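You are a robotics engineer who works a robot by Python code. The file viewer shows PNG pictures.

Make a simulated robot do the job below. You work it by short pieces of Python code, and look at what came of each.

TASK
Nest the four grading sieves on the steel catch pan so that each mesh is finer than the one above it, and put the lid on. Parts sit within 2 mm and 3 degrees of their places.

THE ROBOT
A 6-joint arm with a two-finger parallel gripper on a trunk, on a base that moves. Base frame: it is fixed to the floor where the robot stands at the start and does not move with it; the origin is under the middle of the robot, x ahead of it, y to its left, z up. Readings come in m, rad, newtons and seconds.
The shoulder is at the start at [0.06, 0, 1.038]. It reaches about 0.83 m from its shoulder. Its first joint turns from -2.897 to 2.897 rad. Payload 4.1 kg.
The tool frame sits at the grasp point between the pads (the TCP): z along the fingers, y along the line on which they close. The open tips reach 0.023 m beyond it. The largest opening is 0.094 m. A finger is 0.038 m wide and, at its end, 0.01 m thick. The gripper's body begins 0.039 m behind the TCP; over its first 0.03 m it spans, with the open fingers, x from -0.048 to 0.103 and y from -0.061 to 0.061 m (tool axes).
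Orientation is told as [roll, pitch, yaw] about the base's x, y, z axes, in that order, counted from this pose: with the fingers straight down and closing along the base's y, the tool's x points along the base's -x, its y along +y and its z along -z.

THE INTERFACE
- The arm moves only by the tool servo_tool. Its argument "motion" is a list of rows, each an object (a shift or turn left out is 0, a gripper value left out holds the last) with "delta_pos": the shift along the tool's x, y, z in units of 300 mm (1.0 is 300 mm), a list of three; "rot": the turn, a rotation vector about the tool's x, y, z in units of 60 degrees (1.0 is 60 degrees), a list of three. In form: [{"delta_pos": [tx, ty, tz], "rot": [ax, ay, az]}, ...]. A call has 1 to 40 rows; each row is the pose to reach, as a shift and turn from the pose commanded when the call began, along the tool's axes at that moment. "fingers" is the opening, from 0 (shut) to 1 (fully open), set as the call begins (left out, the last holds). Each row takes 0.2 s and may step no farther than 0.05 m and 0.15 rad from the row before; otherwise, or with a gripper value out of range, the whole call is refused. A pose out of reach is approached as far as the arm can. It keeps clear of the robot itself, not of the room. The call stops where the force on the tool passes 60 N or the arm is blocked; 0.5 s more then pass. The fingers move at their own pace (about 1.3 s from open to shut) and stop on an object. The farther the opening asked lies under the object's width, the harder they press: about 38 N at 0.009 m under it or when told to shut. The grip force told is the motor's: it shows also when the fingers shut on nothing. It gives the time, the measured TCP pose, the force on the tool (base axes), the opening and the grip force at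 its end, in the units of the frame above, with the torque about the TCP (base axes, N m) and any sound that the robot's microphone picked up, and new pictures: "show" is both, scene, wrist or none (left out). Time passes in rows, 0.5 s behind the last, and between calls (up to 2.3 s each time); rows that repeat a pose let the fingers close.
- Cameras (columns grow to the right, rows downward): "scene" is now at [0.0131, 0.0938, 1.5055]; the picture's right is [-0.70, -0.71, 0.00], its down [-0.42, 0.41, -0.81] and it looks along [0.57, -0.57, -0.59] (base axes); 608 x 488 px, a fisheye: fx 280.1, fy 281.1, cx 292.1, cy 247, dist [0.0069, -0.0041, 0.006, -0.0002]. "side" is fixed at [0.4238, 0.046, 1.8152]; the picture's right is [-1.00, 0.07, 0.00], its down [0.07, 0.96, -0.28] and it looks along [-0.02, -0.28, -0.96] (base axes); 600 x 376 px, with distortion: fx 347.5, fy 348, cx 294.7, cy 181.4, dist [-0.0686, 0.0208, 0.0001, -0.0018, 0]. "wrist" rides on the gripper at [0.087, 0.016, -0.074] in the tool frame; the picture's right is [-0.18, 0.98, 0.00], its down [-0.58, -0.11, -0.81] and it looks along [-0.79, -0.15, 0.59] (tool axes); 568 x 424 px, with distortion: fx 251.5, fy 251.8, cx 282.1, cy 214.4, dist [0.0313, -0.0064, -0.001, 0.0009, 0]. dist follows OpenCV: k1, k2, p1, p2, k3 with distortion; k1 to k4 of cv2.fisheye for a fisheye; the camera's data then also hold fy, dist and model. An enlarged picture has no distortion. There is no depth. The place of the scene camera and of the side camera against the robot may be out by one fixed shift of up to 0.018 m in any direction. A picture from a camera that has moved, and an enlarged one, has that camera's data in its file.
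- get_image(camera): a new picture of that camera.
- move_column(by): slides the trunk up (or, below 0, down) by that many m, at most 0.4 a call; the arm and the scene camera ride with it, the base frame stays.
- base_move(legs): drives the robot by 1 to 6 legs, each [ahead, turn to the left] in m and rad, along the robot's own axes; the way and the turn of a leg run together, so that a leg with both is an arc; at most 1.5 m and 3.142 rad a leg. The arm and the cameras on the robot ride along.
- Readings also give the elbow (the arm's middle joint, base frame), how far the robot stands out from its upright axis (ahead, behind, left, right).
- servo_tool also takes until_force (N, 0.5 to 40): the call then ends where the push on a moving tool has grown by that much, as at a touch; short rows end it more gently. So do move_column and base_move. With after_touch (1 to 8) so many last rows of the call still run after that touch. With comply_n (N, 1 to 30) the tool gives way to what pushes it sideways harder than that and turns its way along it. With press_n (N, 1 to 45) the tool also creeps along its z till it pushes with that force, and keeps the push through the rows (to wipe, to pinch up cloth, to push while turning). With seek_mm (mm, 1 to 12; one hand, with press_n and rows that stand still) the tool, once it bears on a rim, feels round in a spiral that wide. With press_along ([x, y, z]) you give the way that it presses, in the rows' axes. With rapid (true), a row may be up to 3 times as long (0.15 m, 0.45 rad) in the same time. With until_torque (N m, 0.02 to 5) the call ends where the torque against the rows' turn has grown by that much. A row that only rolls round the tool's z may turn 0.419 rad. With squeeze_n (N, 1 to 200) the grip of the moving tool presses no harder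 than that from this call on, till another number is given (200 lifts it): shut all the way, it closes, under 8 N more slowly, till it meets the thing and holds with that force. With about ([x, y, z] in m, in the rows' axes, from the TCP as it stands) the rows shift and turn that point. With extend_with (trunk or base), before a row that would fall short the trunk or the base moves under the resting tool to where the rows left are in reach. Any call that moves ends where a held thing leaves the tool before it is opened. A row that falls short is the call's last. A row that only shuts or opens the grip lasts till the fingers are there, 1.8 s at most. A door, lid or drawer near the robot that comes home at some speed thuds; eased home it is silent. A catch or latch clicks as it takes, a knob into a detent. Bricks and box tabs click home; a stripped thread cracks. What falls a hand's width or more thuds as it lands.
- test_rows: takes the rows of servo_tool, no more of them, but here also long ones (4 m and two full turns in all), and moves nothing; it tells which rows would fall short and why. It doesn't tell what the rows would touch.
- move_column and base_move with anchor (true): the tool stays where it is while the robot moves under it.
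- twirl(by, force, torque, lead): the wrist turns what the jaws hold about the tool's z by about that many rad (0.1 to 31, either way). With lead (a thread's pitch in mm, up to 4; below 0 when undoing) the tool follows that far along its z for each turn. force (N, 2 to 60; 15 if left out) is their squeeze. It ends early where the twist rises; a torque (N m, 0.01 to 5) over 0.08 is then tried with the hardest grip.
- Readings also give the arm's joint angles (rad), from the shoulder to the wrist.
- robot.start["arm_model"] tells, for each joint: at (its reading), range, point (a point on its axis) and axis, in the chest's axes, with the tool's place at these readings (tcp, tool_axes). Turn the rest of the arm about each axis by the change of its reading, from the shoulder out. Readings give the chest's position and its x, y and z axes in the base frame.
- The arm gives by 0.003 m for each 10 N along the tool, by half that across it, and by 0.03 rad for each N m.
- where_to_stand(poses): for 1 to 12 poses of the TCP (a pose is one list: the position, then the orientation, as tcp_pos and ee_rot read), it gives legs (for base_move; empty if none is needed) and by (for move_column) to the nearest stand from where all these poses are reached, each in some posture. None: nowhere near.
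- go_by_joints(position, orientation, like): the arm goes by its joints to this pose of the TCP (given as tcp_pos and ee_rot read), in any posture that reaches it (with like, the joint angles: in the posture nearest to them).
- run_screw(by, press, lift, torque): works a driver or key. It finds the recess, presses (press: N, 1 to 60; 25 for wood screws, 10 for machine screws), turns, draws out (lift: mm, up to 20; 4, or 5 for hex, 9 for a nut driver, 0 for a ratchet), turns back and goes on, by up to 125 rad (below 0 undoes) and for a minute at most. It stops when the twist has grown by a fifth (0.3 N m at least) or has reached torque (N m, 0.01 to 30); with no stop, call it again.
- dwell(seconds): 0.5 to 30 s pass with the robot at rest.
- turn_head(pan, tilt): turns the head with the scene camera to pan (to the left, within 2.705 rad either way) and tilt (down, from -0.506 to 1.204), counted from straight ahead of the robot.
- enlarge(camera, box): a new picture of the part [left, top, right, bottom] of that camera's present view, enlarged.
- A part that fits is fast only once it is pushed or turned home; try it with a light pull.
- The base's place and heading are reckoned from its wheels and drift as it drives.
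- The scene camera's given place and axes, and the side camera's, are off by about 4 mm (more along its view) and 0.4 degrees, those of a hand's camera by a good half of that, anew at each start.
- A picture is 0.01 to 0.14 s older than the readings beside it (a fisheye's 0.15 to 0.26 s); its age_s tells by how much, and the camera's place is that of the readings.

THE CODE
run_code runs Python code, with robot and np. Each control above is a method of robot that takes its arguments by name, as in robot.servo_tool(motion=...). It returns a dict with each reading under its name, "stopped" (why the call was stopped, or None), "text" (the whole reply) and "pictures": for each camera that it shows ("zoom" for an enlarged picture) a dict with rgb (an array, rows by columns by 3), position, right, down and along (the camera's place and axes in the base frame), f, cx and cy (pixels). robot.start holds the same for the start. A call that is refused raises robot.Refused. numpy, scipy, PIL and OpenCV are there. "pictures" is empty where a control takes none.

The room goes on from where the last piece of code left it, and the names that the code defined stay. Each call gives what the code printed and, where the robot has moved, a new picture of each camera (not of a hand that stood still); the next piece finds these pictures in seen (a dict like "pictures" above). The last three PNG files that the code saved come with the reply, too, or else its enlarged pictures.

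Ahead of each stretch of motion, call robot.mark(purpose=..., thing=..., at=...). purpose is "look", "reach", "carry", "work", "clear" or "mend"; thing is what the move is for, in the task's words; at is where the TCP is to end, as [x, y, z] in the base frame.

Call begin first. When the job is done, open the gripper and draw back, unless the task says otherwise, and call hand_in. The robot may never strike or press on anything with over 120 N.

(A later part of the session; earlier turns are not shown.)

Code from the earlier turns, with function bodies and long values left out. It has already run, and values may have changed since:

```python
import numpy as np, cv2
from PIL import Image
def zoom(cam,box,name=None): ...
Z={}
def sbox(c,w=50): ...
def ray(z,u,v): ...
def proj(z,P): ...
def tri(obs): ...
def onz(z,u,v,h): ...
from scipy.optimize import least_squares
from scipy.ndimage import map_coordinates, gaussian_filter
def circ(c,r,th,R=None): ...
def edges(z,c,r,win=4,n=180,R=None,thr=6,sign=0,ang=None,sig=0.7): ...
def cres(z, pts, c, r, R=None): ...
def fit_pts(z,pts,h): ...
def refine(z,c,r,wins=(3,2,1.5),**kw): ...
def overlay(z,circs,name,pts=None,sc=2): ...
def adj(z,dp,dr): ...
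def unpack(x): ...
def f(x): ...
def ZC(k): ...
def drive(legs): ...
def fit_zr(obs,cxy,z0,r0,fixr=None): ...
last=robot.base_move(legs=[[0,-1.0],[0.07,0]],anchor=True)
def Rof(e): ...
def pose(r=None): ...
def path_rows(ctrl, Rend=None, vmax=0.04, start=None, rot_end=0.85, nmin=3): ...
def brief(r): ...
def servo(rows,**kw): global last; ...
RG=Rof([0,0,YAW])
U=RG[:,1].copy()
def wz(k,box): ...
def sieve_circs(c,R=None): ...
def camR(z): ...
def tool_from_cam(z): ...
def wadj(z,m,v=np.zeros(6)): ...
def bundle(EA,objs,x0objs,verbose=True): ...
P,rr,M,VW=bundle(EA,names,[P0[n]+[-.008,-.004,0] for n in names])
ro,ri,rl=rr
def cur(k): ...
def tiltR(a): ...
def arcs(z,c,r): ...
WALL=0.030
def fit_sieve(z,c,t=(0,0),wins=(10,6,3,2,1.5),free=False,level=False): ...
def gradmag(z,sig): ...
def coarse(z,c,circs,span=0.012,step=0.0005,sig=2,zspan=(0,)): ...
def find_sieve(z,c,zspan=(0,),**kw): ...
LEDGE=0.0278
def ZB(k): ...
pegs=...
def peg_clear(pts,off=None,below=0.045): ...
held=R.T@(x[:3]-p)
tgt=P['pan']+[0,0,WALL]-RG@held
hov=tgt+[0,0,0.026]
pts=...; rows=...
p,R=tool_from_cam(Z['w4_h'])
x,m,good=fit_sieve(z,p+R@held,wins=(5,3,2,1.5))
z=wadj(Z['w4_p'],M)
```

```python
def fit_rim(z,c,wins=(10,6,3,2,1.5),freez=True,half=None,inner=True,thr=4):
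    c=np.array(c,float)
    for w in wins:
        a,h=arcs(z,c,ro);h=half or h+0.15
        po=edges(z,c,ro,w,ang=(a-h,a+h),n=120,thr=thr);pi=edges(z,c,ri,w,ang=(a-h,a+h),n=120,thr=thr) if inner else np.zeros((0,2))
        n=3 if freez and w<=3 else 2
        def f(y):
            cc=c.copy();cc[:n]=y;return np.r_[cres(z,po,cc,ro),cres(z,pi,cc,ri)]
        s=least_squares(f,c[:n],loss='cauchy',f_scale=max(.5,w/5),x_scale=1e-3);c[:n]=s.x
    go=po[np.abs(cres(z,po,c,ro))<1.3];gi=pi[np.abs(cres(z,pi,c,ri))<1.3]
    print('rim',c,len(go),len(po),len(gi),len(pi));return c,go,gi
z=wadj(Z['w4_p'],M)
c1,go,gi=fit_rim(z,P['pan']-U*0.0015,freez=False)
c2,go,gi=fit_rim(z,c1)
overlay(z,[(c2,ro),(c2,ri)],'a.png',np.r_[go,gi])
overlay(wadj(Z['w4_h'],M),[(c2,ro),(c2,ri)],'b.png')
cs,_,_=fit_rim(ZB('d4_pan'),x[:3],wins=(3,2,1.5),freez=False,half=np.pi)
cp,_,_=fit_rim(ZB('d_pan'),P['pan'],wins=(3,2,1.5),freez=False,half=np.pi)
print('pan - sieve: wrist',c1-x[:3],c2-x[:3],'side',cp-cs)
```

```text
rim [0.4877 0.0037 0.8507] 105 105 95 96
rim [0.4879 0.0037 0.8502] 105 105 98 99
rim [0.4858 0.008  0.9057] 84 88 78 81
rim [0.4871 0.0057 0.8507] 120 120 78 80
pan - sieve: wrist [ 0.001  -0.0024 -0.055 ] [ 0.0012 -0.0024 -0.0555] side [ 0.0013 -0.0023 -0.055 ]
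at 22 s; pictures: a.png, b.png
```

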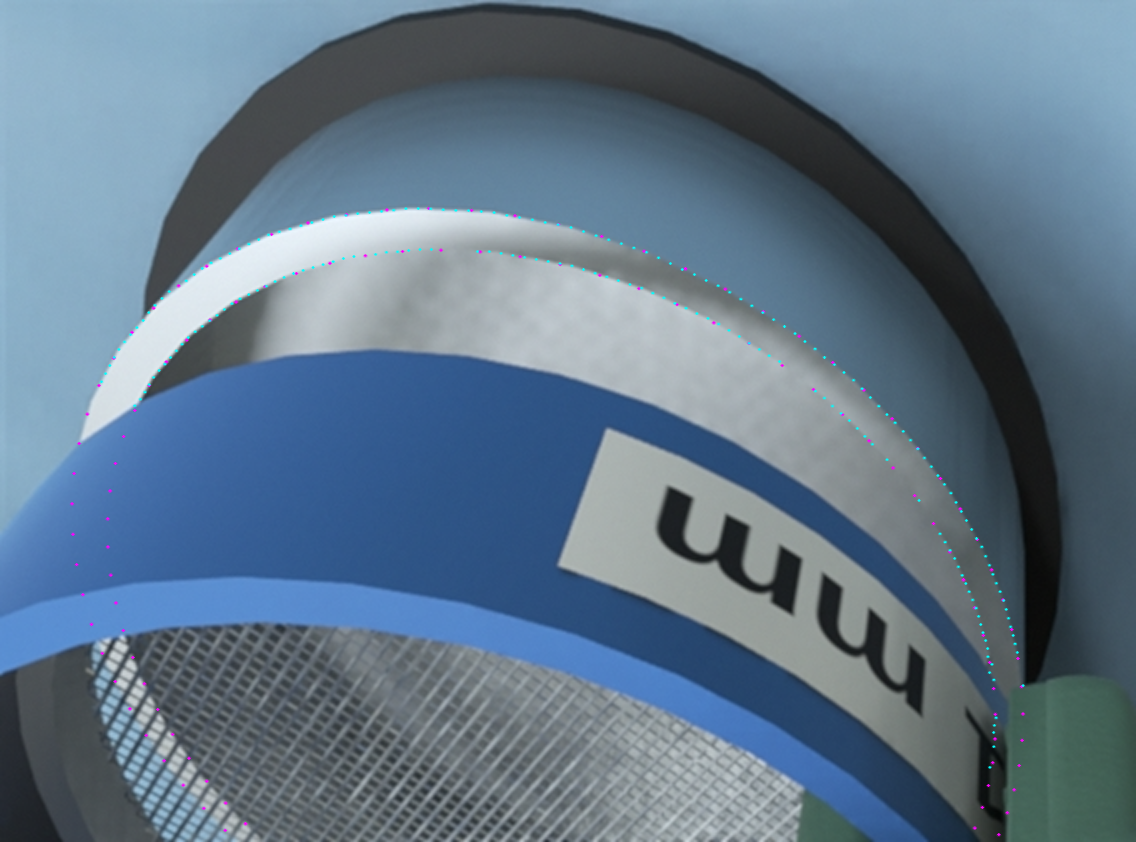

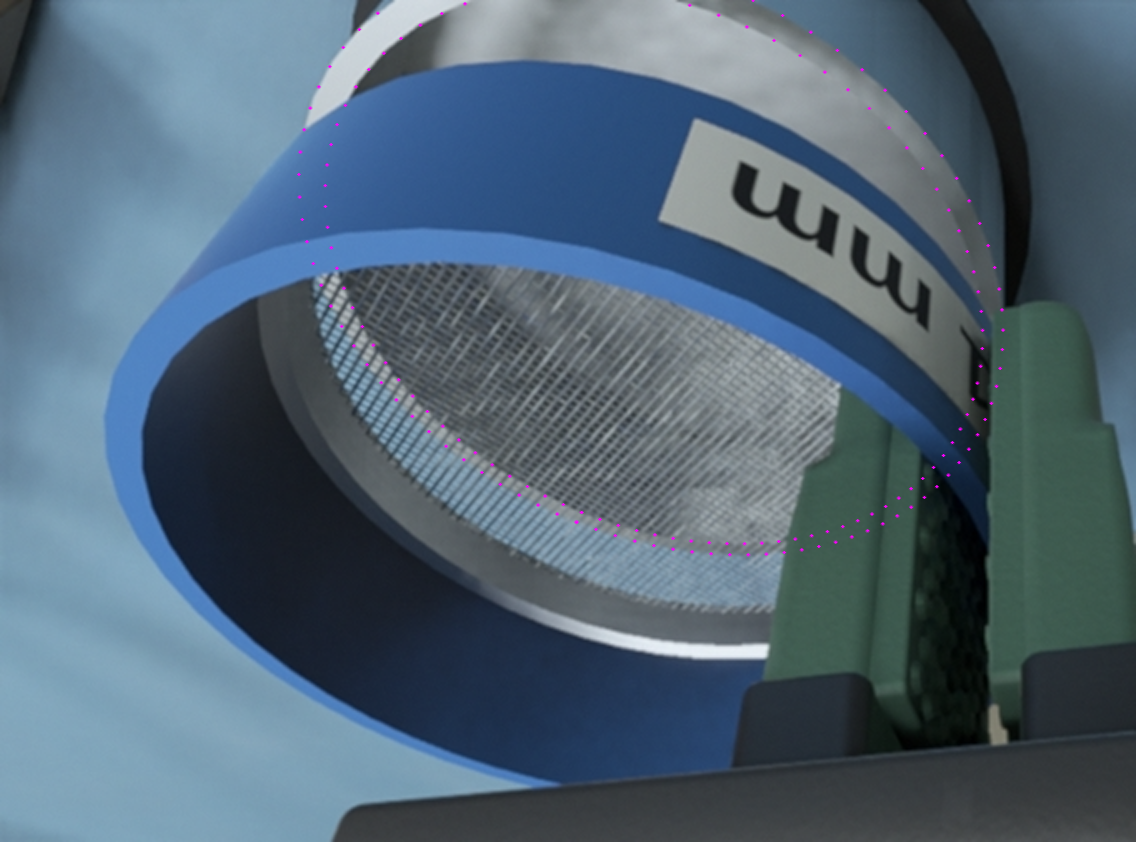

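```python
PAN=c2.copy()
def rel_rows(ds,R,rv=None):
    return [{'delta_pos':[float(a) for a in R.T@np.array(d)/0.3],'rot':[0.,0.,0.] if rv is None else [float(a) for a in R.T@np.array(rv)/(np.pi/3)]} for d in ds]
def lower_rows(d,down,R,extra=0.002,rv=None):
    n=int(np.ceil((down+extra)/0.004))
    return rel_rows([[d[0]*min(1,(i+1)/2),d[1]*min(1,(i+1)/2),-(down+extra)*(i+1)/n] for i in range(n)],R,rv)
d=c2-x[:3];down=-d[2]-WALL
robot.mark(purpose='carry',thing='1 mm grading sieve',at=[float(a) for a in p+[d[0],d[1],-down]])
servo(lower_rows(d,down,R),until_force=5)
wz('w5_h',[50,50,300,260]);wz('w5_p',[85,0,305,150])
p,R=tool_from_cam(Z['w5_h'])
z=wadj(Z['w5_h'],M);x,m,good=fit_sieve(z,p+R@held,wins=(8,5,3,2,1.5))
print(p,'in tool',R.T@(x[:3]-p),'sieve - seat',x[:3]-PAN-[0,0,WALL])
overlay(wadj(Z['w5_p'],M),m+[(PAN,ro)],'a.png')
```

```text
{'t': 23.9, 'stopped': "stopped in row 7: the force on the tool changed by as much as was asked; the commanded pose now lies on the row's line, as far along as the tool got", 'tcp_pos': [0.4544, 0.0398, 0.8859], 'ee_rot': [-0.002, -0.002, 0.786], 'contact_force': [0.2, 0.5, 0.9], 'moment': [0.05, -0.03, 0.02], 'grip_width': 0.0058, 'grip_force': 37.7}
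["stopped in row 7: the force on the tool changed by as much as was asked; the commanded pose now lies on the row's line, as far along as the tool got"]
sieve [0.4872 0.0042 0.8814] tilt deg [-0.24 -0.02] [0.0278 0.03  ] [(110, 114), (143, 144), (28, 28), (58, 61)]
[0.4527 0.0398 0.8859] in tool [ 0.0009 -0.0496  0.0047] sieve - seat [-0.0008  0.0006  0.0012]
at 24 s; pictures: scene, wrist, side, a.png
```

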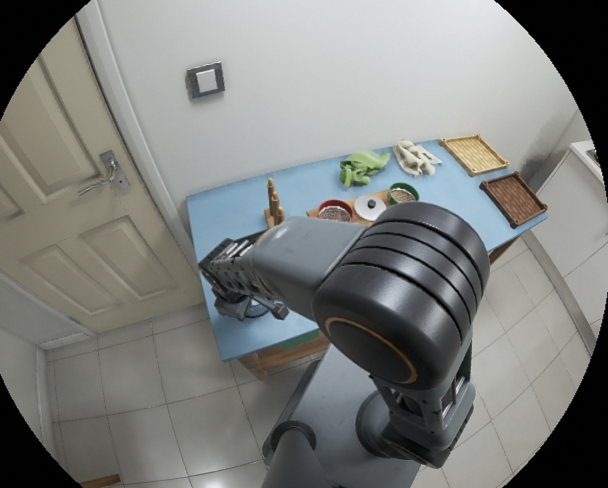

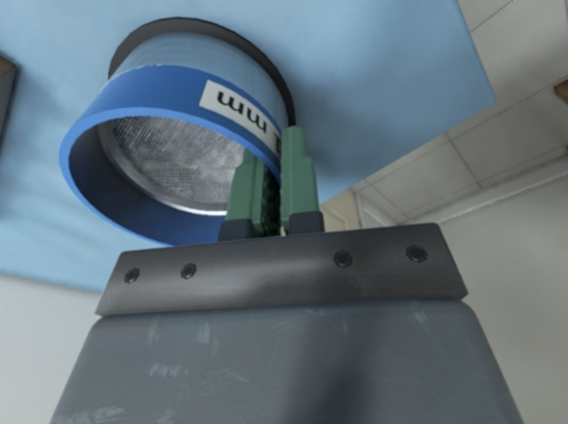

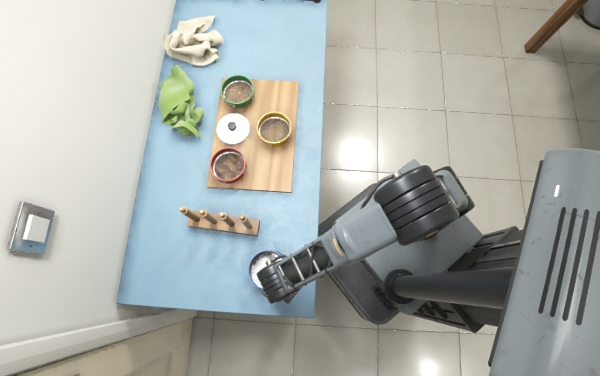

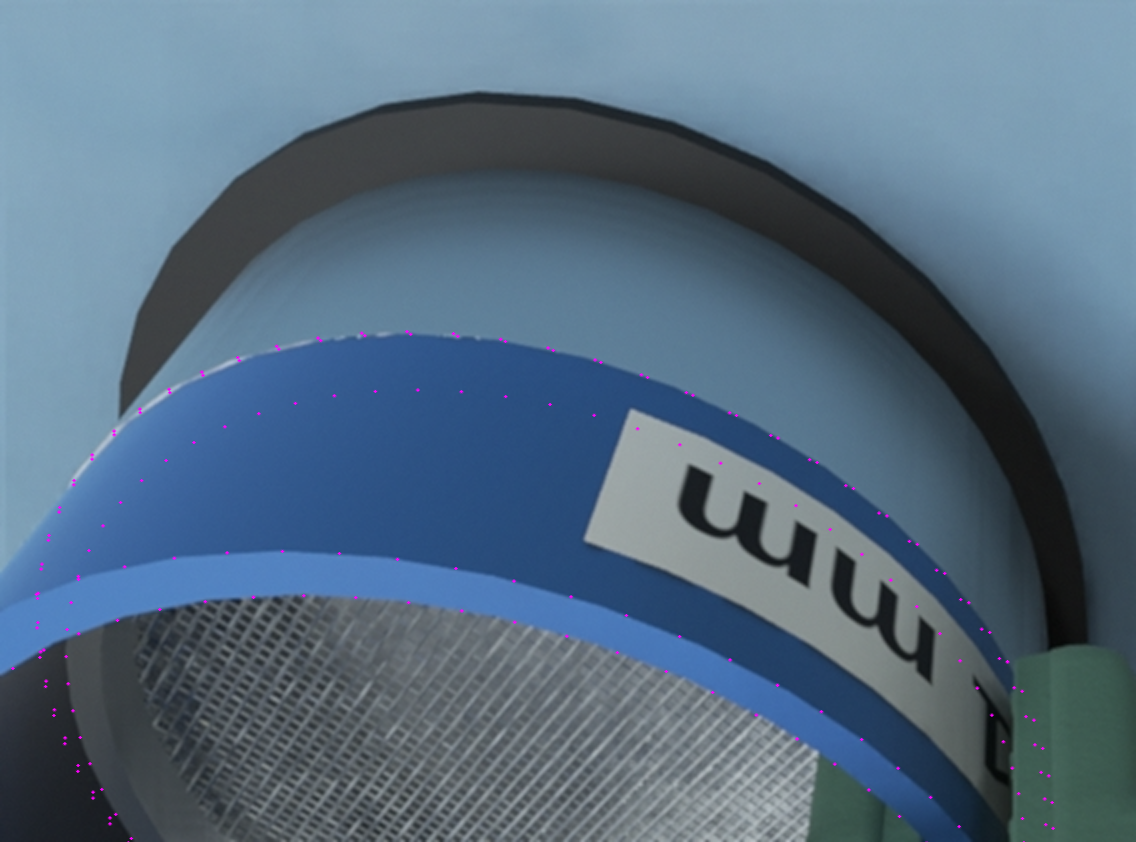

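```python
HELD=np.array([0.0009,-0.0495,0.0042])
p,R=cur('w5_h')
g=P['red']+[0.0003,-0.0008,0]-RG@HELD
rows,pts=path_rows([p+[0,0,0.05],p+[0,-0.01,0.095],[0.44,-0.14,0.98],[g[0]-0.01,g[1],0.975],g+[0,0,0.06],g],RG,start=(p,R))
print(g,len(rows),peg_clear(pts));print(pts);t=robot.test_rows(motion=rows)['text'];print(t)
if peg_clear(pts).min()>0.025 and 'every row' in t:
    robot.mark(purpose='clear',thing='1 mm grading sieve',at=[float(a) for a in p])
    servo([{}],fingers=0.33)
    robot.mark(purpose='reach',thing='2 mm grading sieve',at=[float(a) for a in g])
    servo(rows)
    wz('w6_h',[50,50,300,260]);p,R=tool_from_cam(Z['w6_h'])
    z=wadj(Z['w6_h'],M);x,m,good=find_sieve(z,P['red'])
    print(p,'in tool',R.T@(x[:3]-p))
    Z['d6_pan']=zoom('side',[230,235,310,305],'c.png')
    cs,_,_=fit_rim(ZB('d6_pan'),P['pan']+[0,0,WALL],wins=(3,2,1.5),freez=False,half=np.pi);print('blue - pan (side)',cs-cp)
```

```text
[ 0.5475 -0.2647  0.8669] 17 [0.029]
[[ 0.4527  0.0398  0.8913]
 [ 0.4527  0.0395  0.9075]
 [ 0.4527  0.0381  0.9345]
 [ 0.4522  0.0265  0.9687]
 [ 0.4497 -0.0097  0.9785]
 [ 0.4469 -0.0474  0.9804]
 [ 0.4458 -0.0852  0.9802]
 [ 0.4508 -0.1226  0.9797]
 [ 0.4625 -0.1586  0.9789]
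 [ 0.4808 -0.1916  0.9779]
 [ 0.5038 -0.2215  0.9761]
 [ 0.5274 -0.2502  0.9692]
 [ 0.5439 -0.2647  0.9425]
 [ 0.5466 -0.2647  0.9095]
 [ 0.5473 -0.2647  0.8859]
 [ 0.5475 -0.2647  0.8717]
 [ 0.5475 -0.2647  0.8669]]
every row is in reach
{'t': 24.6, 'stopped': None, 'tcp_pos': [0.4545, 0.0399, 0.8857], 'ee_rot': [-0.002, -0.002, 0.786], 'contact_force': [0.5, -0.7, -0.3], 'moment': [-0.05, -0.03, -0.04], 'grip_width': 0.0307, 'grip_force': 0.0}
['mean force: [-0.07, 0.07, 0.14]']
{'t': 28.5, 'stopped': None, 'tcp_pos': [0.548, -0.2604, 0.8881], 'ee_rot': [0.024, -0.007, 0.785], 'contact_force': [-7.0, 10.7, 44.9], 'moment': [0.87, 0.79, -0.09], 'grip_width': 0.0323, 'grip_force': 6.8}
sieve [ 0.5721 -0.2949  0.8636] tilt deg [0.49 0.58] [0.0278 0.03  ] [(25, 39), (70, 93), (2, 4), (10, 11)]
[ 0.5455 -0.2597  0.8878] in tool [ 0.0064 -0.0443  0.0231]
rim [0.4869 0.0061 0.8807] 117 117 110 112
blue - pan (side) [-0.0003  0.0004  0.03  ]
at 29 s; pictures: scene, wrist, side, c.png
```

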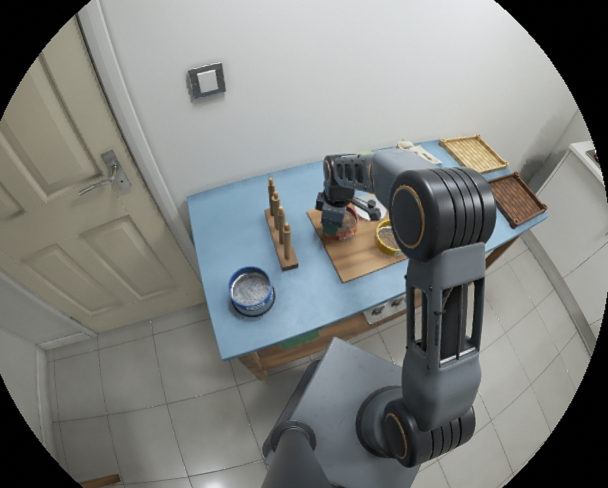

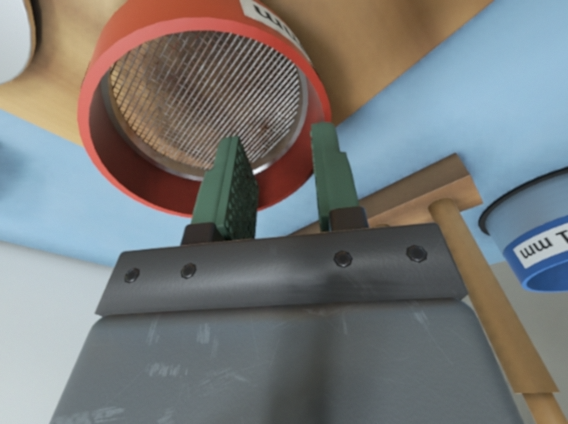

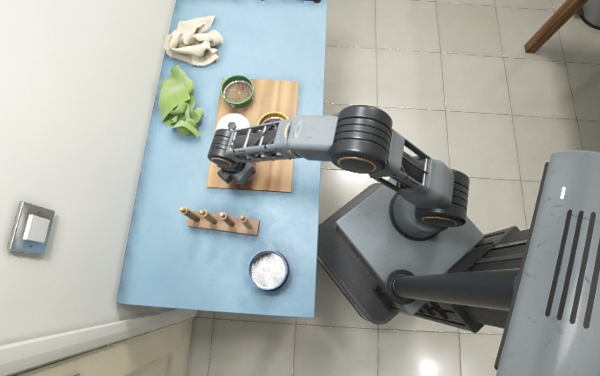

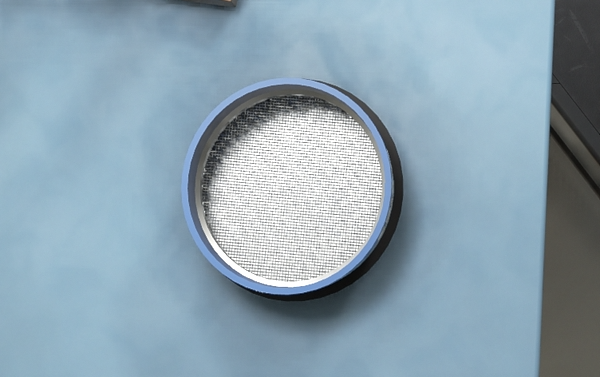

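```python
wz('w6_b',[65,0,350,230])
z=wadj(Z['w6_b'],M)
overlay(z,[(P['red'],ro),(P['red'],ri)],'a.png')
Z['d6_red']=zoom('side',sbox((235,165)))
im=np.concatenate([Z['d_red']['rgb'],Z['d6_red']['rgb']],0);Image.fromarray(im).save('b.png')
Z['s6_red']=zoom('scene',[305,185,385,255],'c.png')
print(last['text'])
```

```text
t: 28.5
tcp_pos: [0.548, -0.2604, 0.8881]
ee_rot: [0.024, -0.007, 0.785]
contact_force: [-7.0, 10.7, 44.9]
moment: [0.87, 0.79, -0.09]
grip_width: 0.0323
grip_force: 6.8
joint angles: [-0.691, 0.702, 0.0, 1.574, 0.023, 0.888, -1.117]
elbow: [0.2856, -0.1793, 1.2522]
joints allow a turn about the tool's z of: [4.014, -1.92]
trunk travel left (down, up): [-0.468, 0.122]
robot x, y, heading: [0.0363, -0.0562, -1.002]
stands out: [0.506, 0.255, 0.378, 0.268]
chest position: [0.0343, -0.0564, 1.0392]
chest axes: [[0.5354, -0.8446, 0.0032], [0.8446, 0.5354, 0.0015], [-0.003, 0.0019, 1.0]]
head pan, tilt: [0.497, 1.0]
at 29 s; pictures: a.png, b.png, c.png
```

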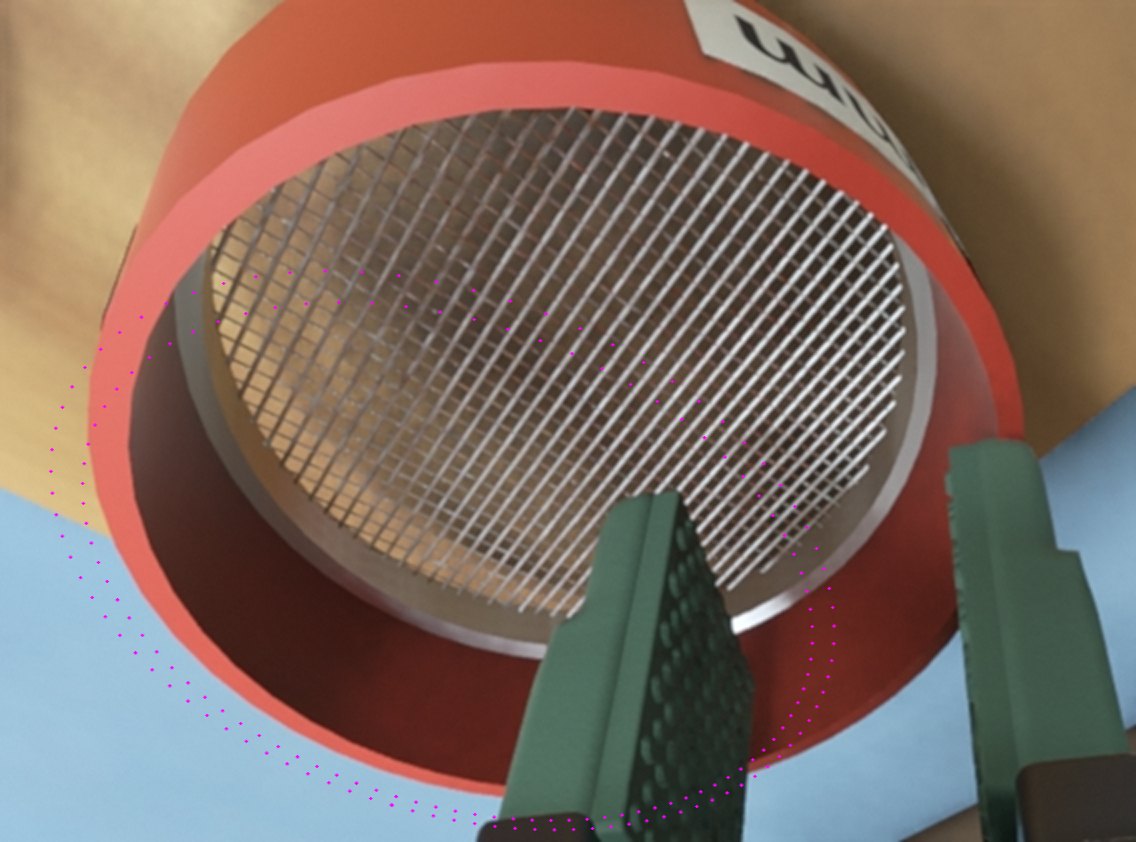

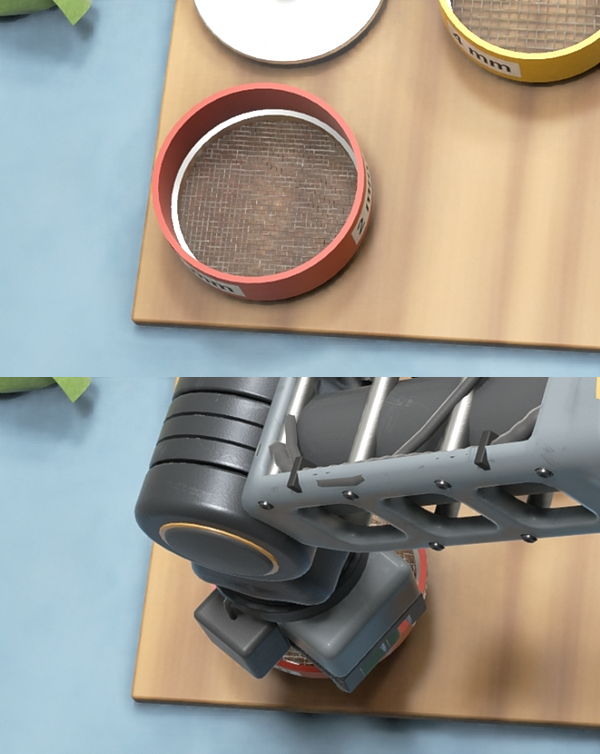

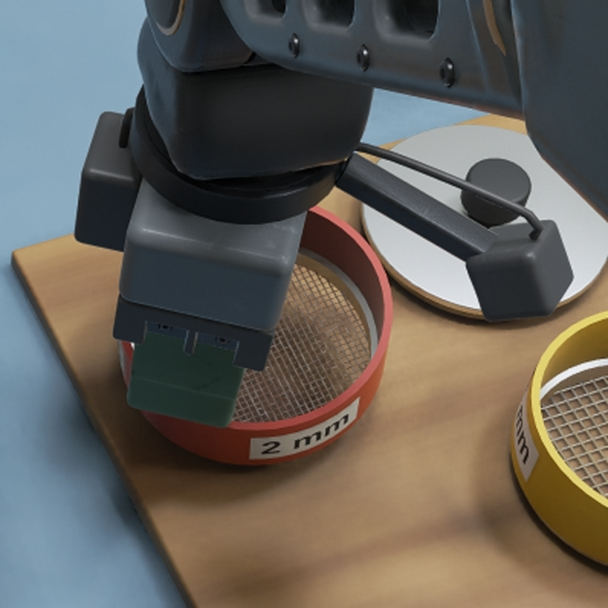

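```python
z=wadj(Z['w6_b'],M)
po=np.array([(88,410),(540,61),(1022,410),(500,796),(200,668),(250,167),(850,150),(880,706)])/2
pl=np.array([(176,310),(280,540),(540,657),(937,350),(850,556)])/2
def f(x):
    R=tiltR(x[3:5]);return np.r_[cres(z,po,x[:3],ro,R),cres(z,pl,x[:3]-R[:,2]*LEDGE,ri,R)]
s=least_squares(f,np.r_[P['red']+[-.01,.005,.01],-0.1,-0.2],x_scale=1e-3);print(s.x,s.fun)
x,m,good=fit_sieve(z,s.x[:3],s.x[3:5],wins=(5,3,2,1.5))
overlay(z,m,'a.png',np.concatenate(good),sc=1)
Rs=tiltR(x[3:5]);th=np.linspace(0,2*np.pi,360)
for nm,dz,r in(('skirt',0.0395,0.0455),('wall',0.03,ro),('rim',0,ro)):
    B=circ(x[:3]-Rs[:,2]*dz,r,th,Rs);i=B[:,2].argmin();print(nm,'low',B[i],'high',B[B[:,2].argmax()])
    if nm=='skirt':
        dv=Rs[:2,2]/np.linalg.norm(Rs[:2,2]);settle=B[i,:2]-dv*r;print('settles at',settle,'was',P['red'])
p,R=tool_from_cam(Z['w6_b']);print(p,g)
```

```text
[ 0.5502 -0.29    0.8721 -0.217  -0.0777] [-2.6105 -3.3768  1.821   1.0481 -0.9407  4.1367  0.1152 -0.3723  1.1726
 -0.1024  0.8697 -0.6627 -0.7826]
sieve [ 0.5504 -0.2907  0.8718] tilt deg [-11.23  -4.37] [0.0278 0.03  ] [(136, 138), (145, 150), (45, 45), (18, 20)]
skirt low [ 0.5372 -0.257   0.8237] high [ 0.5692 -0.34    0.8427]
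settles at [ 0.5537 -0.2994] was [ 0.5815 -0.2995  0.8627]
wall low [ 0.5345 -0.25    0.8318] high [ 0.5704 -0.3433  0.8532]
rim low [ 0.5322 -0.2442  0.8611] high [ 0.5681 -0.3374  0.8825]
[ 0.5455 -0.2597  0.8878] [ 0.5475 -0.2647  0.8669]
at 29 s; pictures: a.png
```

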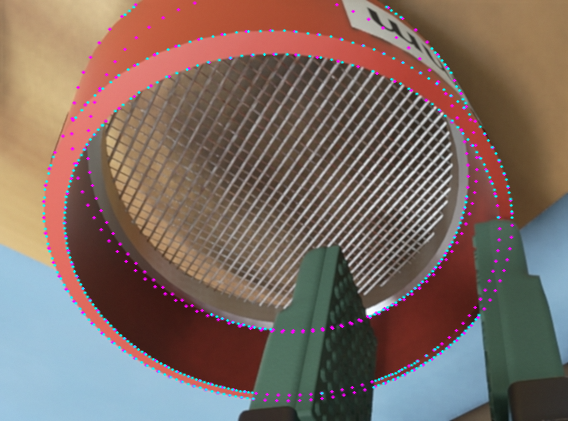

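```python
gcmd=g.copy()
g2=np.r_[settle,P['red'][2]]-RG@HELD;pre=g2+[0,0,0.042];d=pre-gcmd
ds=[[0,0,h] for h in(0.007,0.013,0.018,0.022,0.026,0.031,0.037)]+[[d[0]*q,d[1]*q,d[2]] for q in(0.15,0.55,0.88,1)]
robot.mark(purpose='mend',thing='2 mm grading sieve',at=[float(a) for a in pre])
servo(rel_rows(ds,RG))
wz('w7_b',[75,0,310,225]);p,R=tool_from_cam(Z['w7_b'])
z=wadj(Z['w7_b'],M);x,m,good=find_sieve(z,np.r_[settle,P['red'][2]])
print(p,'in tool',R.T@(x[:3]-p))
overlay(z,m,'a.png',np.concatenate(good),sc=1)
```

```text
{'t': 31.2, 'stopped': None, 'tcp_pos': [0.5211, -0.2647, 0.9105], 'ee_rot': [0.004, 0.004, 0.787], 'contact_force': [0.4, -0.4, -0.2], 'moment': [-0.02, 0.03, 0.0], 'grip_width': 0.0308, 'grip_force': 0.0}
sieve [ 0.5543 -0.2964  0.8624] tilt deg [-0.1   0.03] [0.0278 0.03  ] [(150, 151), (156, 161), (76, 76), (61, 61)]
[ 0.52   -0.262   0.9087] in tool [ 0.0001 -0.0487  0.0462]
at 31 s; pictures: scene, wrist, side, a.png
```

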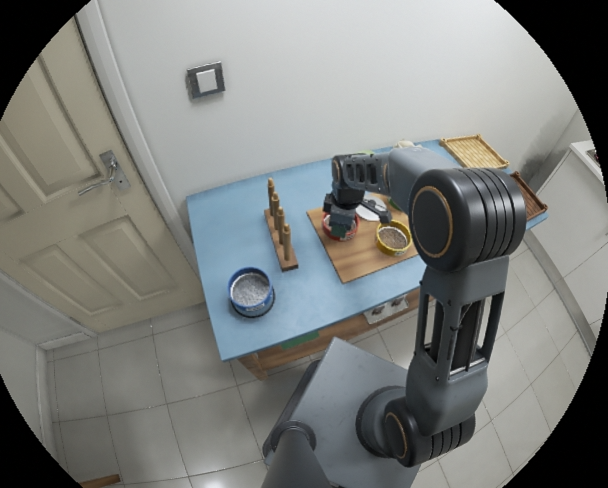

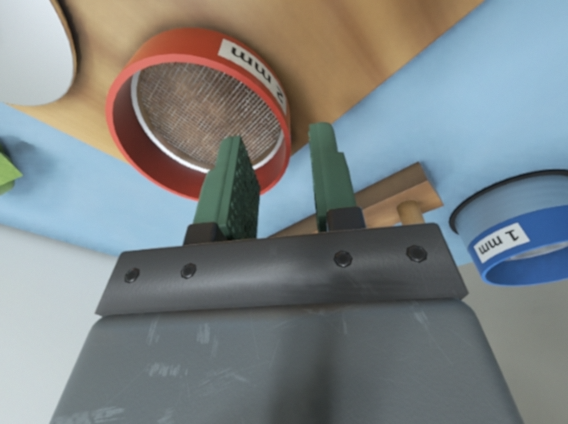

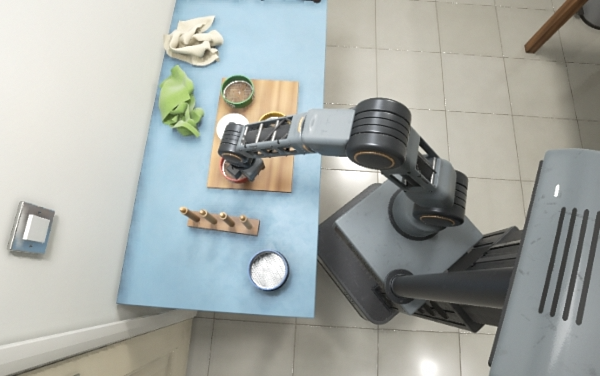

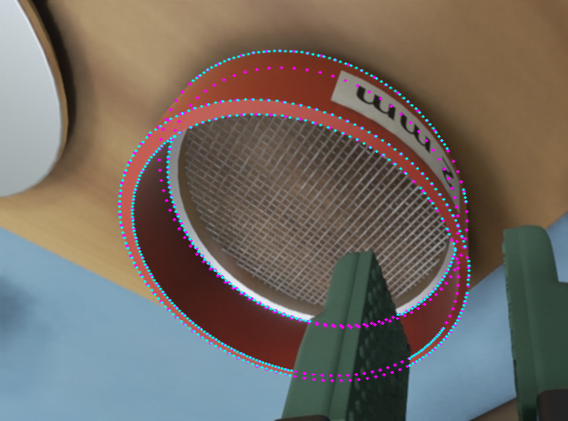

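```python
def grasp(k,c,thing,knew):
    global held,x,p,R
    p,R=cur(k);g=c-RG@HELD;d=g-p
    n=8;ds=[[d[0]*min(1,(i+1)/2),d[1]*min(1,(i+1)/2),d[2]*(i+1)/n] for i in range(n)]
    robot.mark(purpose='reach',thing=thing,at=[float(a) for a in g])
    servo(rel_rows(ds,R),until_force=6)
    if last['stopped'] is not None: return False
    servo([{}],fingers=0)
    wz(knew,[50,50,300,260]);p,R=tool_from_cam(Z[knew])
    z=wadj(Z[knew],M);x,m,good=find_sieve(z,c)
    held=R.T@(x[:3]-p);print(p,'in tool',held,R.T@tiltR(x[3:5])[:,2])
    overlay(z,m,'a.png',np.concatenate(good),sc=1)
    return True
ok=grasp('w7_b',x[:3].copy(),'2 mm grading sieve','w8_h')
def carry_plan(k,level,via_x=0.385,zc=0.99):
    p,R=cur(k)
    tgt=PAN+[0,0,WALL*level+0.0005]-RG@held;hov=tgt+[0,0,0.028];zc=max(zc,hov[2]+0.05)
    rows,pts=path_rows([p+[0,0,0.07],p+[0,0.0,0.125],[via_x,min(-0.2,max(p[1]+0.05,-0.3)),zc],[via_x,-0.06,zc],[hov[0],hov[1],max(0.98,hov[2]+0.05)],hov],RG,start=(p,R),vmax=0.036)
    print(tgt,len(rows),'clear',peg_clear(pts,RG@held));print(pts);t=robot.test_rows(motion=rows)['text'];print(t)
    return rows,tgt
rows,tgt=carry_plan('w8_h',2)
```

```text
{'t': 33.2, 'stopped': None, 'tcp_pos': [0.5215, -0.2621, 0.8677], 'ee_rot': [0.005, 0.004, 0.787], 'contact_force': [0.3, -0.2, 0.6], 'moment': [0.02, 0.0, 0.01], 'grip_width': 0.0308, 'grip_force': 0.0}
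{'t': 34.2, 'stopped': None, 'tcp_pos': [0.5216, -0.2619, 0.8676], 'ee_rot': [0.003, 0.004, 0.791], 'contact_force': [0.0, 0.8, 0.1], 'moment': [-0.02, -0.04, -0.01], 'grip_width': 0.006, 'grip_force': 37.9}
['mean force: [-0.2, 0.23, 0.25]']
sieve [ 0.5551 -0.298   0.8634] tilt deg [-0.05  0.1 ] [0.0278 0.03  ] [(108, 112), (140, 147), (61, 61), (60, 60)]
[ 0.5209 -0.2622  0.8669] in tool [ 0.0012 -0.0496  0.0034] [ 0.0008  0.0021 -1.    ]
[0.4537 0.0395 0.9141] 19 clear [0.039 0.05 ]
[[ 0.5209 -0.2622  0.8719]
 [ 0.5209 -0.2622  0.8869]
 [ 0.5209 -0.2622  0.9119]
 [ 0.5209 -0.2622  0.947 ]
 [ 0.5136 -0.2595  0.9795]
 [ 0.4827 -0.2481  0.9902]
 [ 0.4499 -0.236   0.992 ]
 [ 0.4197 -0.2187  0.9921]
 [ 0.3975 -0.1919  0.9921]
 [ 0.3867 -0.1588  0.9921]
 [ 0.3852 -0.1239  0.9921]
 [ 0.3887 -0.089   0.9921]
 [ 0.3971 -0.0551  0.9921]
 [ 0.4113 -0.0231  0.9921]
 [ 0.4306  0.006   0.9905]
 [ 0.4462  0.0286  0.978 ]
 [ 0.4525  0.0377  0.9594]
 [ 0.4537  0.0394  0.9465]
 [ 0.4537  0.0395  0.9421]]
every row is in reach
at 34 s; pictures: scene, wrist, side, a.png
```

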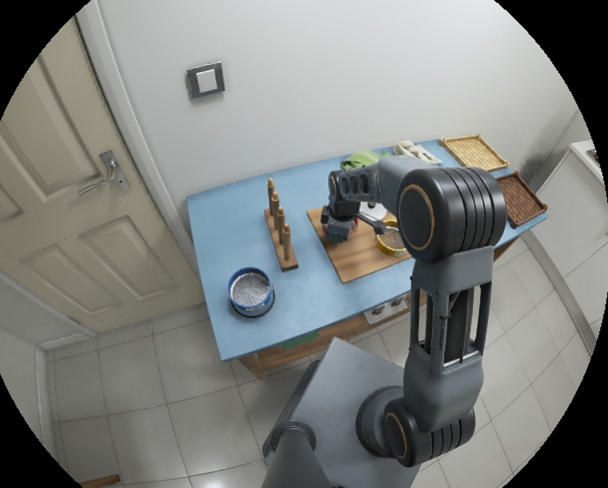

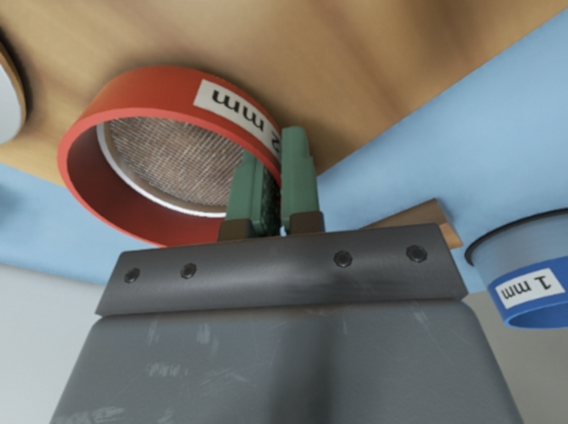

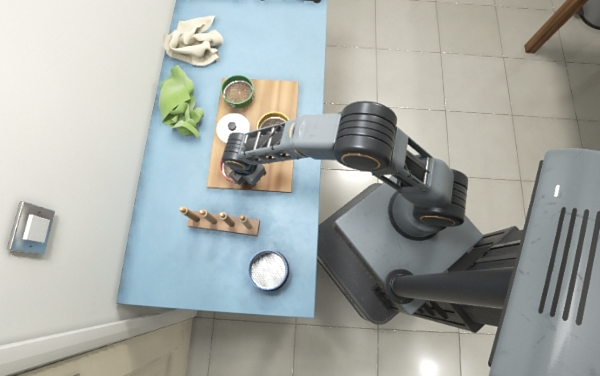

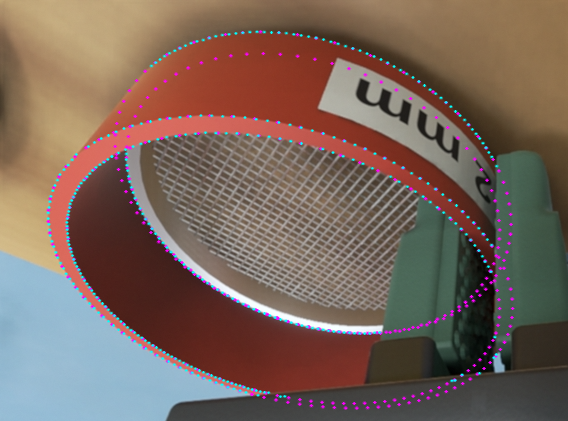

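```python
def lagged(p0,pts,tau=0.27):
    A=np.vstack([p0,pts,[pts[-1]]*4]);t=np.arange(len(A))*0.2;tt=np.arange(0,t[-1],0.02);q=np.array(p0,float);out=[]
    for s in tt:
        a=np.array([np.interp(s,t,A[:,j]) for j in range(3)]);q=q+(a-q)*0.02/tau;out.append(q)
    return np.array(out)[::5]
def carry(k,level,thing,ctrl):
    p,R=cur(k)
    tgt=PAN+[0,0,WALL*level+0.0005]-RG@held;hov=tgt+[0,0,0.028]
    rows,pts=path_rows(ctrl(p,hov)+[hov],RG,start=(p,R),vmax=0.036)
    cl=np.r_[peg_clear(pts,RG@held),peg_clear(lagged(p,pts),RG@held)];t=robot.test_rows(motion=rows)['text']
    print(tgt,len(rows),'clear',cl,t)
    if cl.min()<0.03 or 'every row' not in t: return False
    robot.mark(purpose='carry',thing=thing,at=[float(a) for a in tgt])
    servo(rows);return last['stopped'] is None
def hover_measure(tag,level):
    global p,R,x
    wz(tag+'_h',[50,50,300,260]);wz(tag+'_p',[95,0,305,150])
    p,R=tool_from_cam(Z[tag+'_h'])
    z=wadj(Z[tag+'_h'],M);x,m,good=fit_sieve(z,p+R@held,wins=(5,3,2,1.5))
    print(p,'in tool',R.T@(x[:3]-p),R.T@tiltR(x[3:5])[:,2])
    i1=overlay(z,m,None,np.concatenate(good),sc=1)
    z=wadj(Z[tag+'_p'],M);c=PAN+[0,0,WALL*(level-1)+0.0005];a,h=arcs(z,c,ro);th=np.linspace(a-h,a+h,60)
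    c=coarse(z,c,[(0,ro,th),(0,ri,th),(-WALL,ro,th)],span=0.003,step=0.00025)
    c1,go,gi=fit_rim(z,c,wins=(5,3,2,1.5),freez=False);c2,go,gi=fit_rim(z,c1,wins=(3,2,1.5))
    i2=overlay(z,[(c2,ro),(c2,ri)],None,np.r_[go,gi],sc=1)
    Image.fromarray(np.concatenate([i1,i2],1)).save('a.png')
    Z['d'+tag]=zoom('side',[228,238,308,308])
    ch,_,_=fit_rim(ZB('d'+tag),x[:3]+P['pan']-PAN,wins=(3,2,1.5),freez=False,half=np.pi)
    print('below - held: wrist',c1-x[:3],c2-x[:3],'side',cs-ch)
    return c2
if carry('w8_h',2,'2 mm grading sieve',lambda p,h:[p+[0,0,0.07],p+[-0.01,0,0.14],[0.39,-0.21,1.03],[0.39,-0.05,1.03],[h[0],h[1],1.0]]):
    c2=hover_measure('w9',2)
```

```text
[0.4537 0.0395 0.9141] 20 clear [0.038 0.05  0.034 0.05 ] every row is in reach
{'t': 38.5, 'stopped': None, 'tcp_pos': [0.4553, 0.0406, 0.941], 'ee_rot': [0.001, 0.003, 0.788], 'contact_force': [-0.5, -0.4, -1.1], 'moment': [0.04, 0.03, 0.02], 'grip_width': 0.0058, 'grip_force': 38.8}
sieve [0.4883 0.005  0.9375] tilt deg [ 0.04 -0.06] [0.0278 0.03  ] [(108, 109), (139, 143), (27, 27), (58, 59)]
[0.4539 0.0409 0.9411] in tool [ 0.001  -0.0497  0.0036] [ 0.001  -0.0001 -1.    ]
rim [0.4875 0.0051 0.8807] 94 95 103 104
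rim [0.4875 0.0051 0.8808] 95 96 103 104
rim [0.4877 0.0062 0.938 ] 82 85 79 81
below - held: wrist [-0.0008  0.     -0.0569] [-0.0008  0.     -0.0567] side [-0.0008 -0.0001 -0.0574]
at 39 s; pictures: scene, wrist, side, a.png
```

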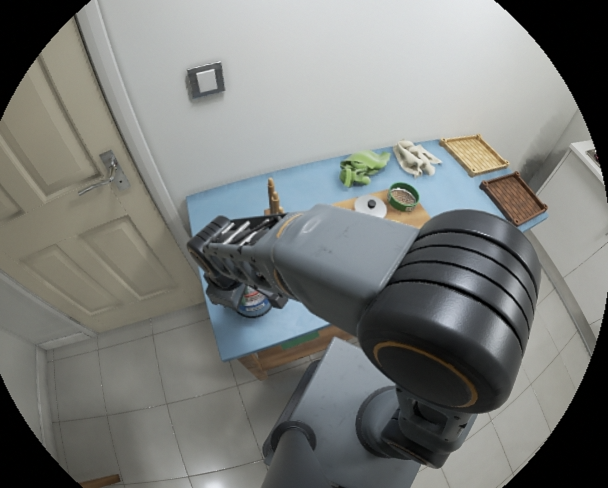

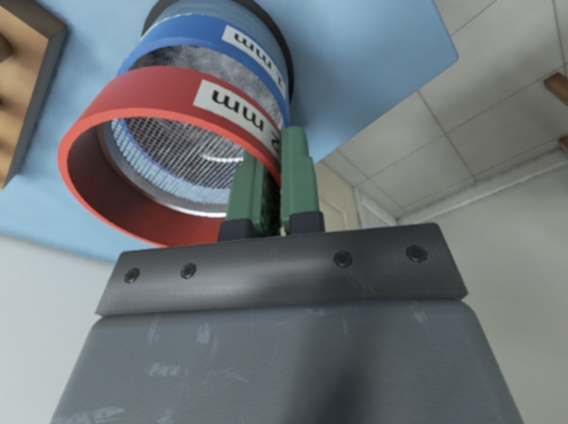

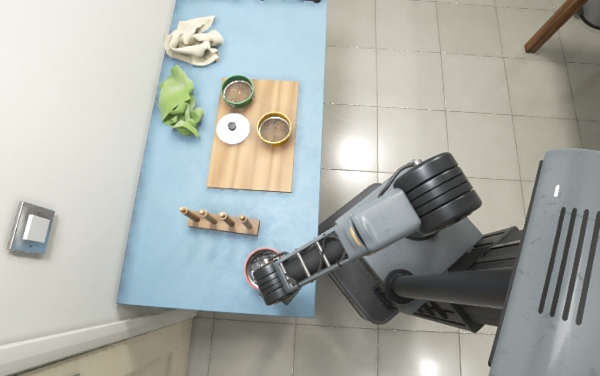

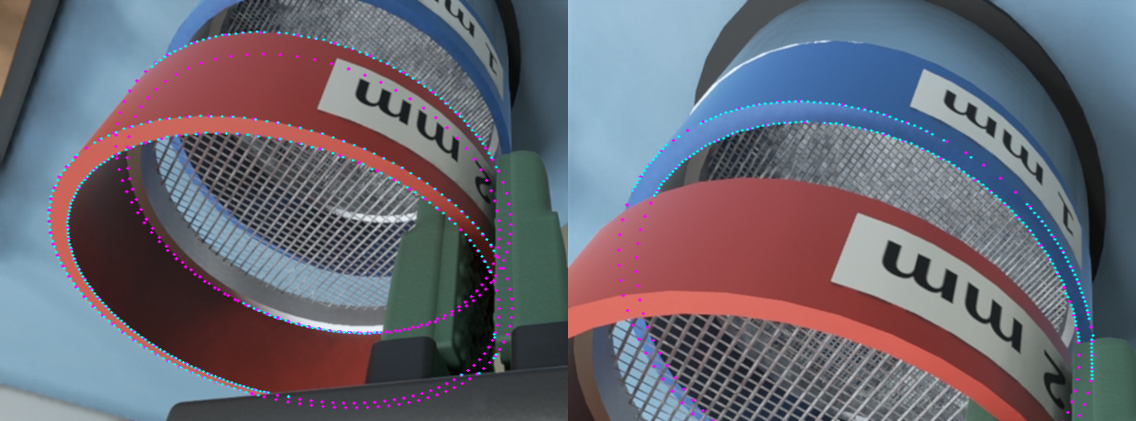

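```python
def seat(c2,thing,tag,bias=(0.0002,-0.0003)):
    global p,R,x
    d=c2-x[:3]+[*bias,0];down=-d[2]-WALL
    robot.mark(purpose='carry',thing=thing,at=[float(a) for a in p+[d[0],d[1],-down]])
    servo(lower_rows(d,down,R),until_force=5)
    wz(tag+'_h',[50,50,300,260]);wz(tag+'_p',[85,0,305,150])
    p,R=tool_from_cam(Z[tag+'_h'])
    z=wadj(Z[tag+'_h'],M);x,m,good=fit_sieve(z,p+R@held,wins=(8,5,3,2,1.5))
    print(p,'in tool',R.T@(x[:3]-p),'sieve - seat',x[:3]-c2-[0,0,WALL])
    overlay(wadj(Z[tag+'_p'],M),[],'a.png',sc=1.5)
seat(c2,'2 mm grading sieve','w10')
```

```text
{'t': 41.1, 'stopped': "stopped in row 8: the force on the tool changed by as much as was asked; the commanded pose now lies on the row's line, as far along as the tool got", 'tcp_pos': [0.4538, 0.041, 0.9143], 'ee_rot': [-0.001, 0.003, 0.788], 'contact_force': [0.0, -1.0, 0.8], 'moment': [-0.02, 0.04, -0.02], 'grip_width': 0.0059, 'grip_force': 38.0}
["stopped in row 8: the force on the tool changed by as much as was asked; the commanded pose now lies on the row's line, as far along as the tool got"]
sieve [0.4869 0.0042 0.9098] tilt deg [-0.05  0.04] [0.0278 0.03  ] [(109, 110), (142, 143), (32, 32), (59, 62)]
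[0.4524 0.04   0.9133] in tool [ 0.0011 -0.0496  0.0035] sieve - seat [-0.0006 -0.0009 -0.001 ]
at 41 s; pictures: scene, wrist, side, a.png
```

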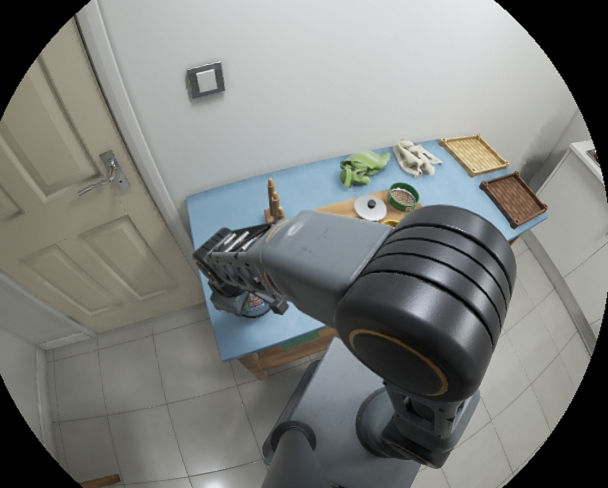

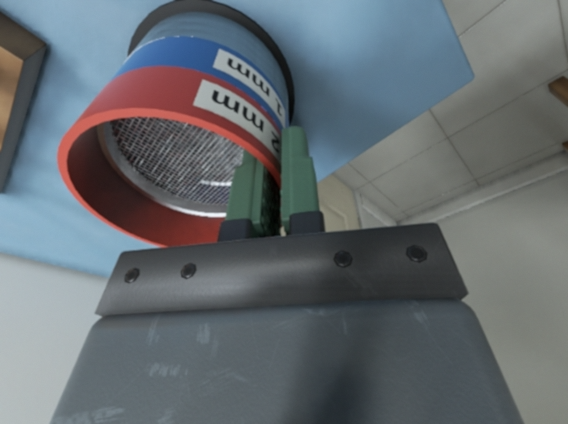

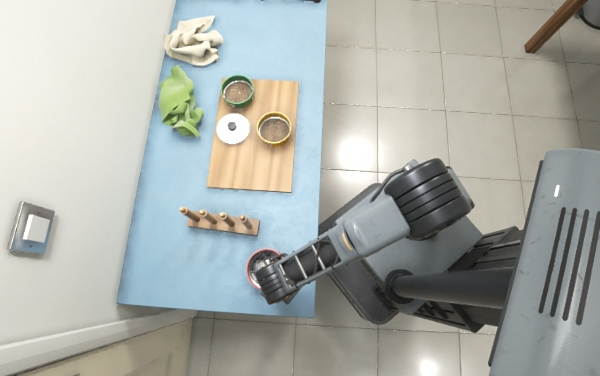

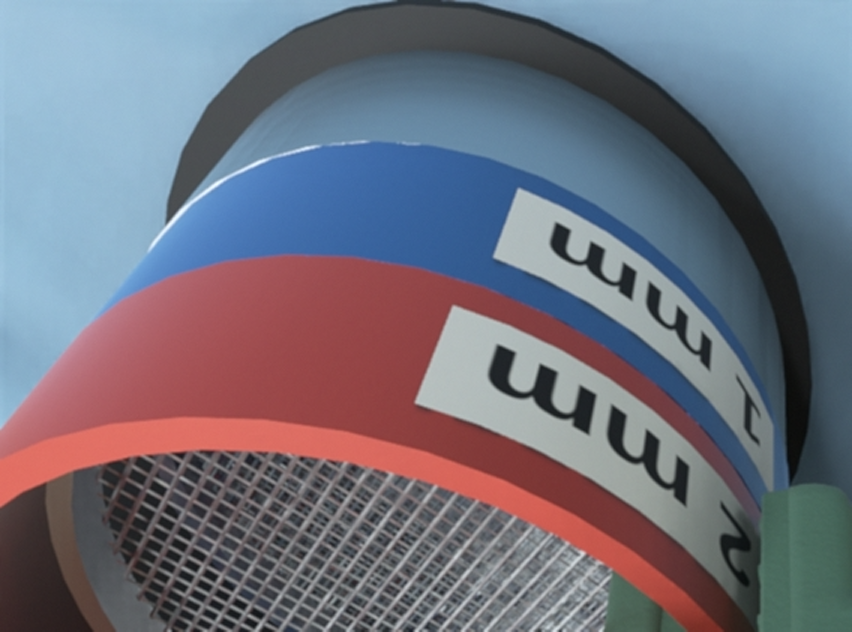

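```python
def release_and_go(k,thing_old,thing,g,ctrl,open_=0.36,up=0.042):
    p,R=cur(k);pre=g+[0,0,up]
    rows,pts=path_rows(ctrl(p,pre)+[pre],RG,start=(p,R),vmax=0.038)
    L=lagged(p,pts);i=np.argmax(L[:,2]>p[2]+0.03);lat=np.linalg.norm(L[i,:2]-p[:2])
    cl=np.r_[peg_clear(pts),peg_clear(L)];t=robot.test_rows(motion=rows)['text'];print(len(rows),'clear',cl,'side shift on leaving',lat,t)
    if cl.min()<0.03 or lat>0.004 or 'every row' not in t: return False
    robot.mark(purpose='clear',thing=thing_old,at=[float(a) for a in p])
    servo([{}],fingers=open_)
    robot.mark(purpose='reach',thing=thing,at=[float(a) for a in g])
    servo(rows);return last['stopped'] is None
def stack_top(tag,level):
    global cs
    Z['d'+tag]=zoom('side',[228,238,308,308],'c.png')
    cs,_,_=fit_rim(ZB('d'+tag),P['pan']+[0,0,WALL*level],wins=(3,2,1.5),freez=False,half=np.pi);print('top - pan (side)',cs-cp)
def pre_measure(k,c):
    wz(k,[75,0,310,225]);p,R=tool_from_cam(Z[k])
    z=wadj(Z[k],M);x,m,good=find_sieve(z,c);print(p,'in tool',R.T@(x[:3]-p))
    overlay(z,m,'b.png',np.concatenate(good),sc=1)
    return x[:3].copy(),len(good[0])>110 and np.abs(x[3:5]).max()<0.01 and np.linalg.norm(x[:3]-c)<0.005
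if release_and_go('w10_h','2 mm grading sieve','4 mm grading sieve',P['yel']-RG@HELD,lambda p,q:[p+[0,0,0.05],p+[0,-0.005,0.085],[0.42,-0.14,0.99],[q[0],q[1],0.965]]):
    stack_top('11',2)
    c,ok=pre_measure('w11_b',P['yel'])
    if ok: grasp('w11_b',c,'4 mm grading sieve','w12_h')
```

```text
18 clear [0.042 0.041] side shift on leaving 0.0016447111088450424 every row is in reach
{'t': 41.8, 'stopped': None, 'tcp_pos': [0.4539, 0.0411, 0.9141], 'ee_rot': [-0.001, 0.003, 0.788], 'contact_force': [0.2, 0.6, 0.0], 'moment': [0.02, -0.01, 0.02], 'grip_width': 0.034, 'grip_force': 0.1}
['mean force: [-0.07, -0.23, 0.3]']
{'t': 45.7, 'stopped': None, 'tcp_pos': [0.4041, -0.3661, 0.9093], 'ee_rot': [0.005, -0.001, 0.779], 'contact_force': [-0.9, 0.0, 0.4], 'moment': [-0.01, 0.01, -0.02], 'grip_width': 0.034, 'grip_force': 0.0}
rim [0.487  0.0058 0.9107] 119 119 112 113
top - pan (side) [-0.0001  0.0001  0.06  ]
sieve [ 0.4407 -0.4011  0.8631] tilt deg [-0.03  0.02] [0.0278 0.03  ] [(151, 152), (173, 176), (73, 73), (70, 70)]
[ 0.4035 -0.3658  0.9101] in tool [-0.0014 -0.0515  0.0467]
{'t': 47.9, 'stopped': None, 'tcp_pos': [0.4076, -0.3655, 0.8675], 'ee_rot': [0.003, -0.001, 0.779], 'contact_force': [-0.3, -0.8, 0.8], 'moment': [-0.02, -0.01, 0.01], 'grip_width': 0.034, 'grip_force': 0.3}
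{'t': 48.9, 'stopped': None, 'tcp_pos': [0.408, -0.3653, 0.8676], 'ee_rot': [0.003, -0.001, 0.779], 'contact_force': [0.3, 0.5, 0.3], 'moment': [0.02, -0.01, 0.02], 'grip_width': 0.0063, 'grip_force': 37.8}
['mean force: [0.24, 0.01, 0.01]']
sieve [ 0.4404 -0.4015  0.8629] tilt deg [-0.04  0.14] [0.0278 0.03  ] [(106, 111), (144, 148), (61, 61), (60, 62)]
[ 0.4063 -0.3654  0.8665] in tool [ 0.0011 -0.0496  0.0035] [-0.0049  0.002  -1.    ]
at 49 s; pictures: scene, wrist, side, c.png, b.png, a.png
```

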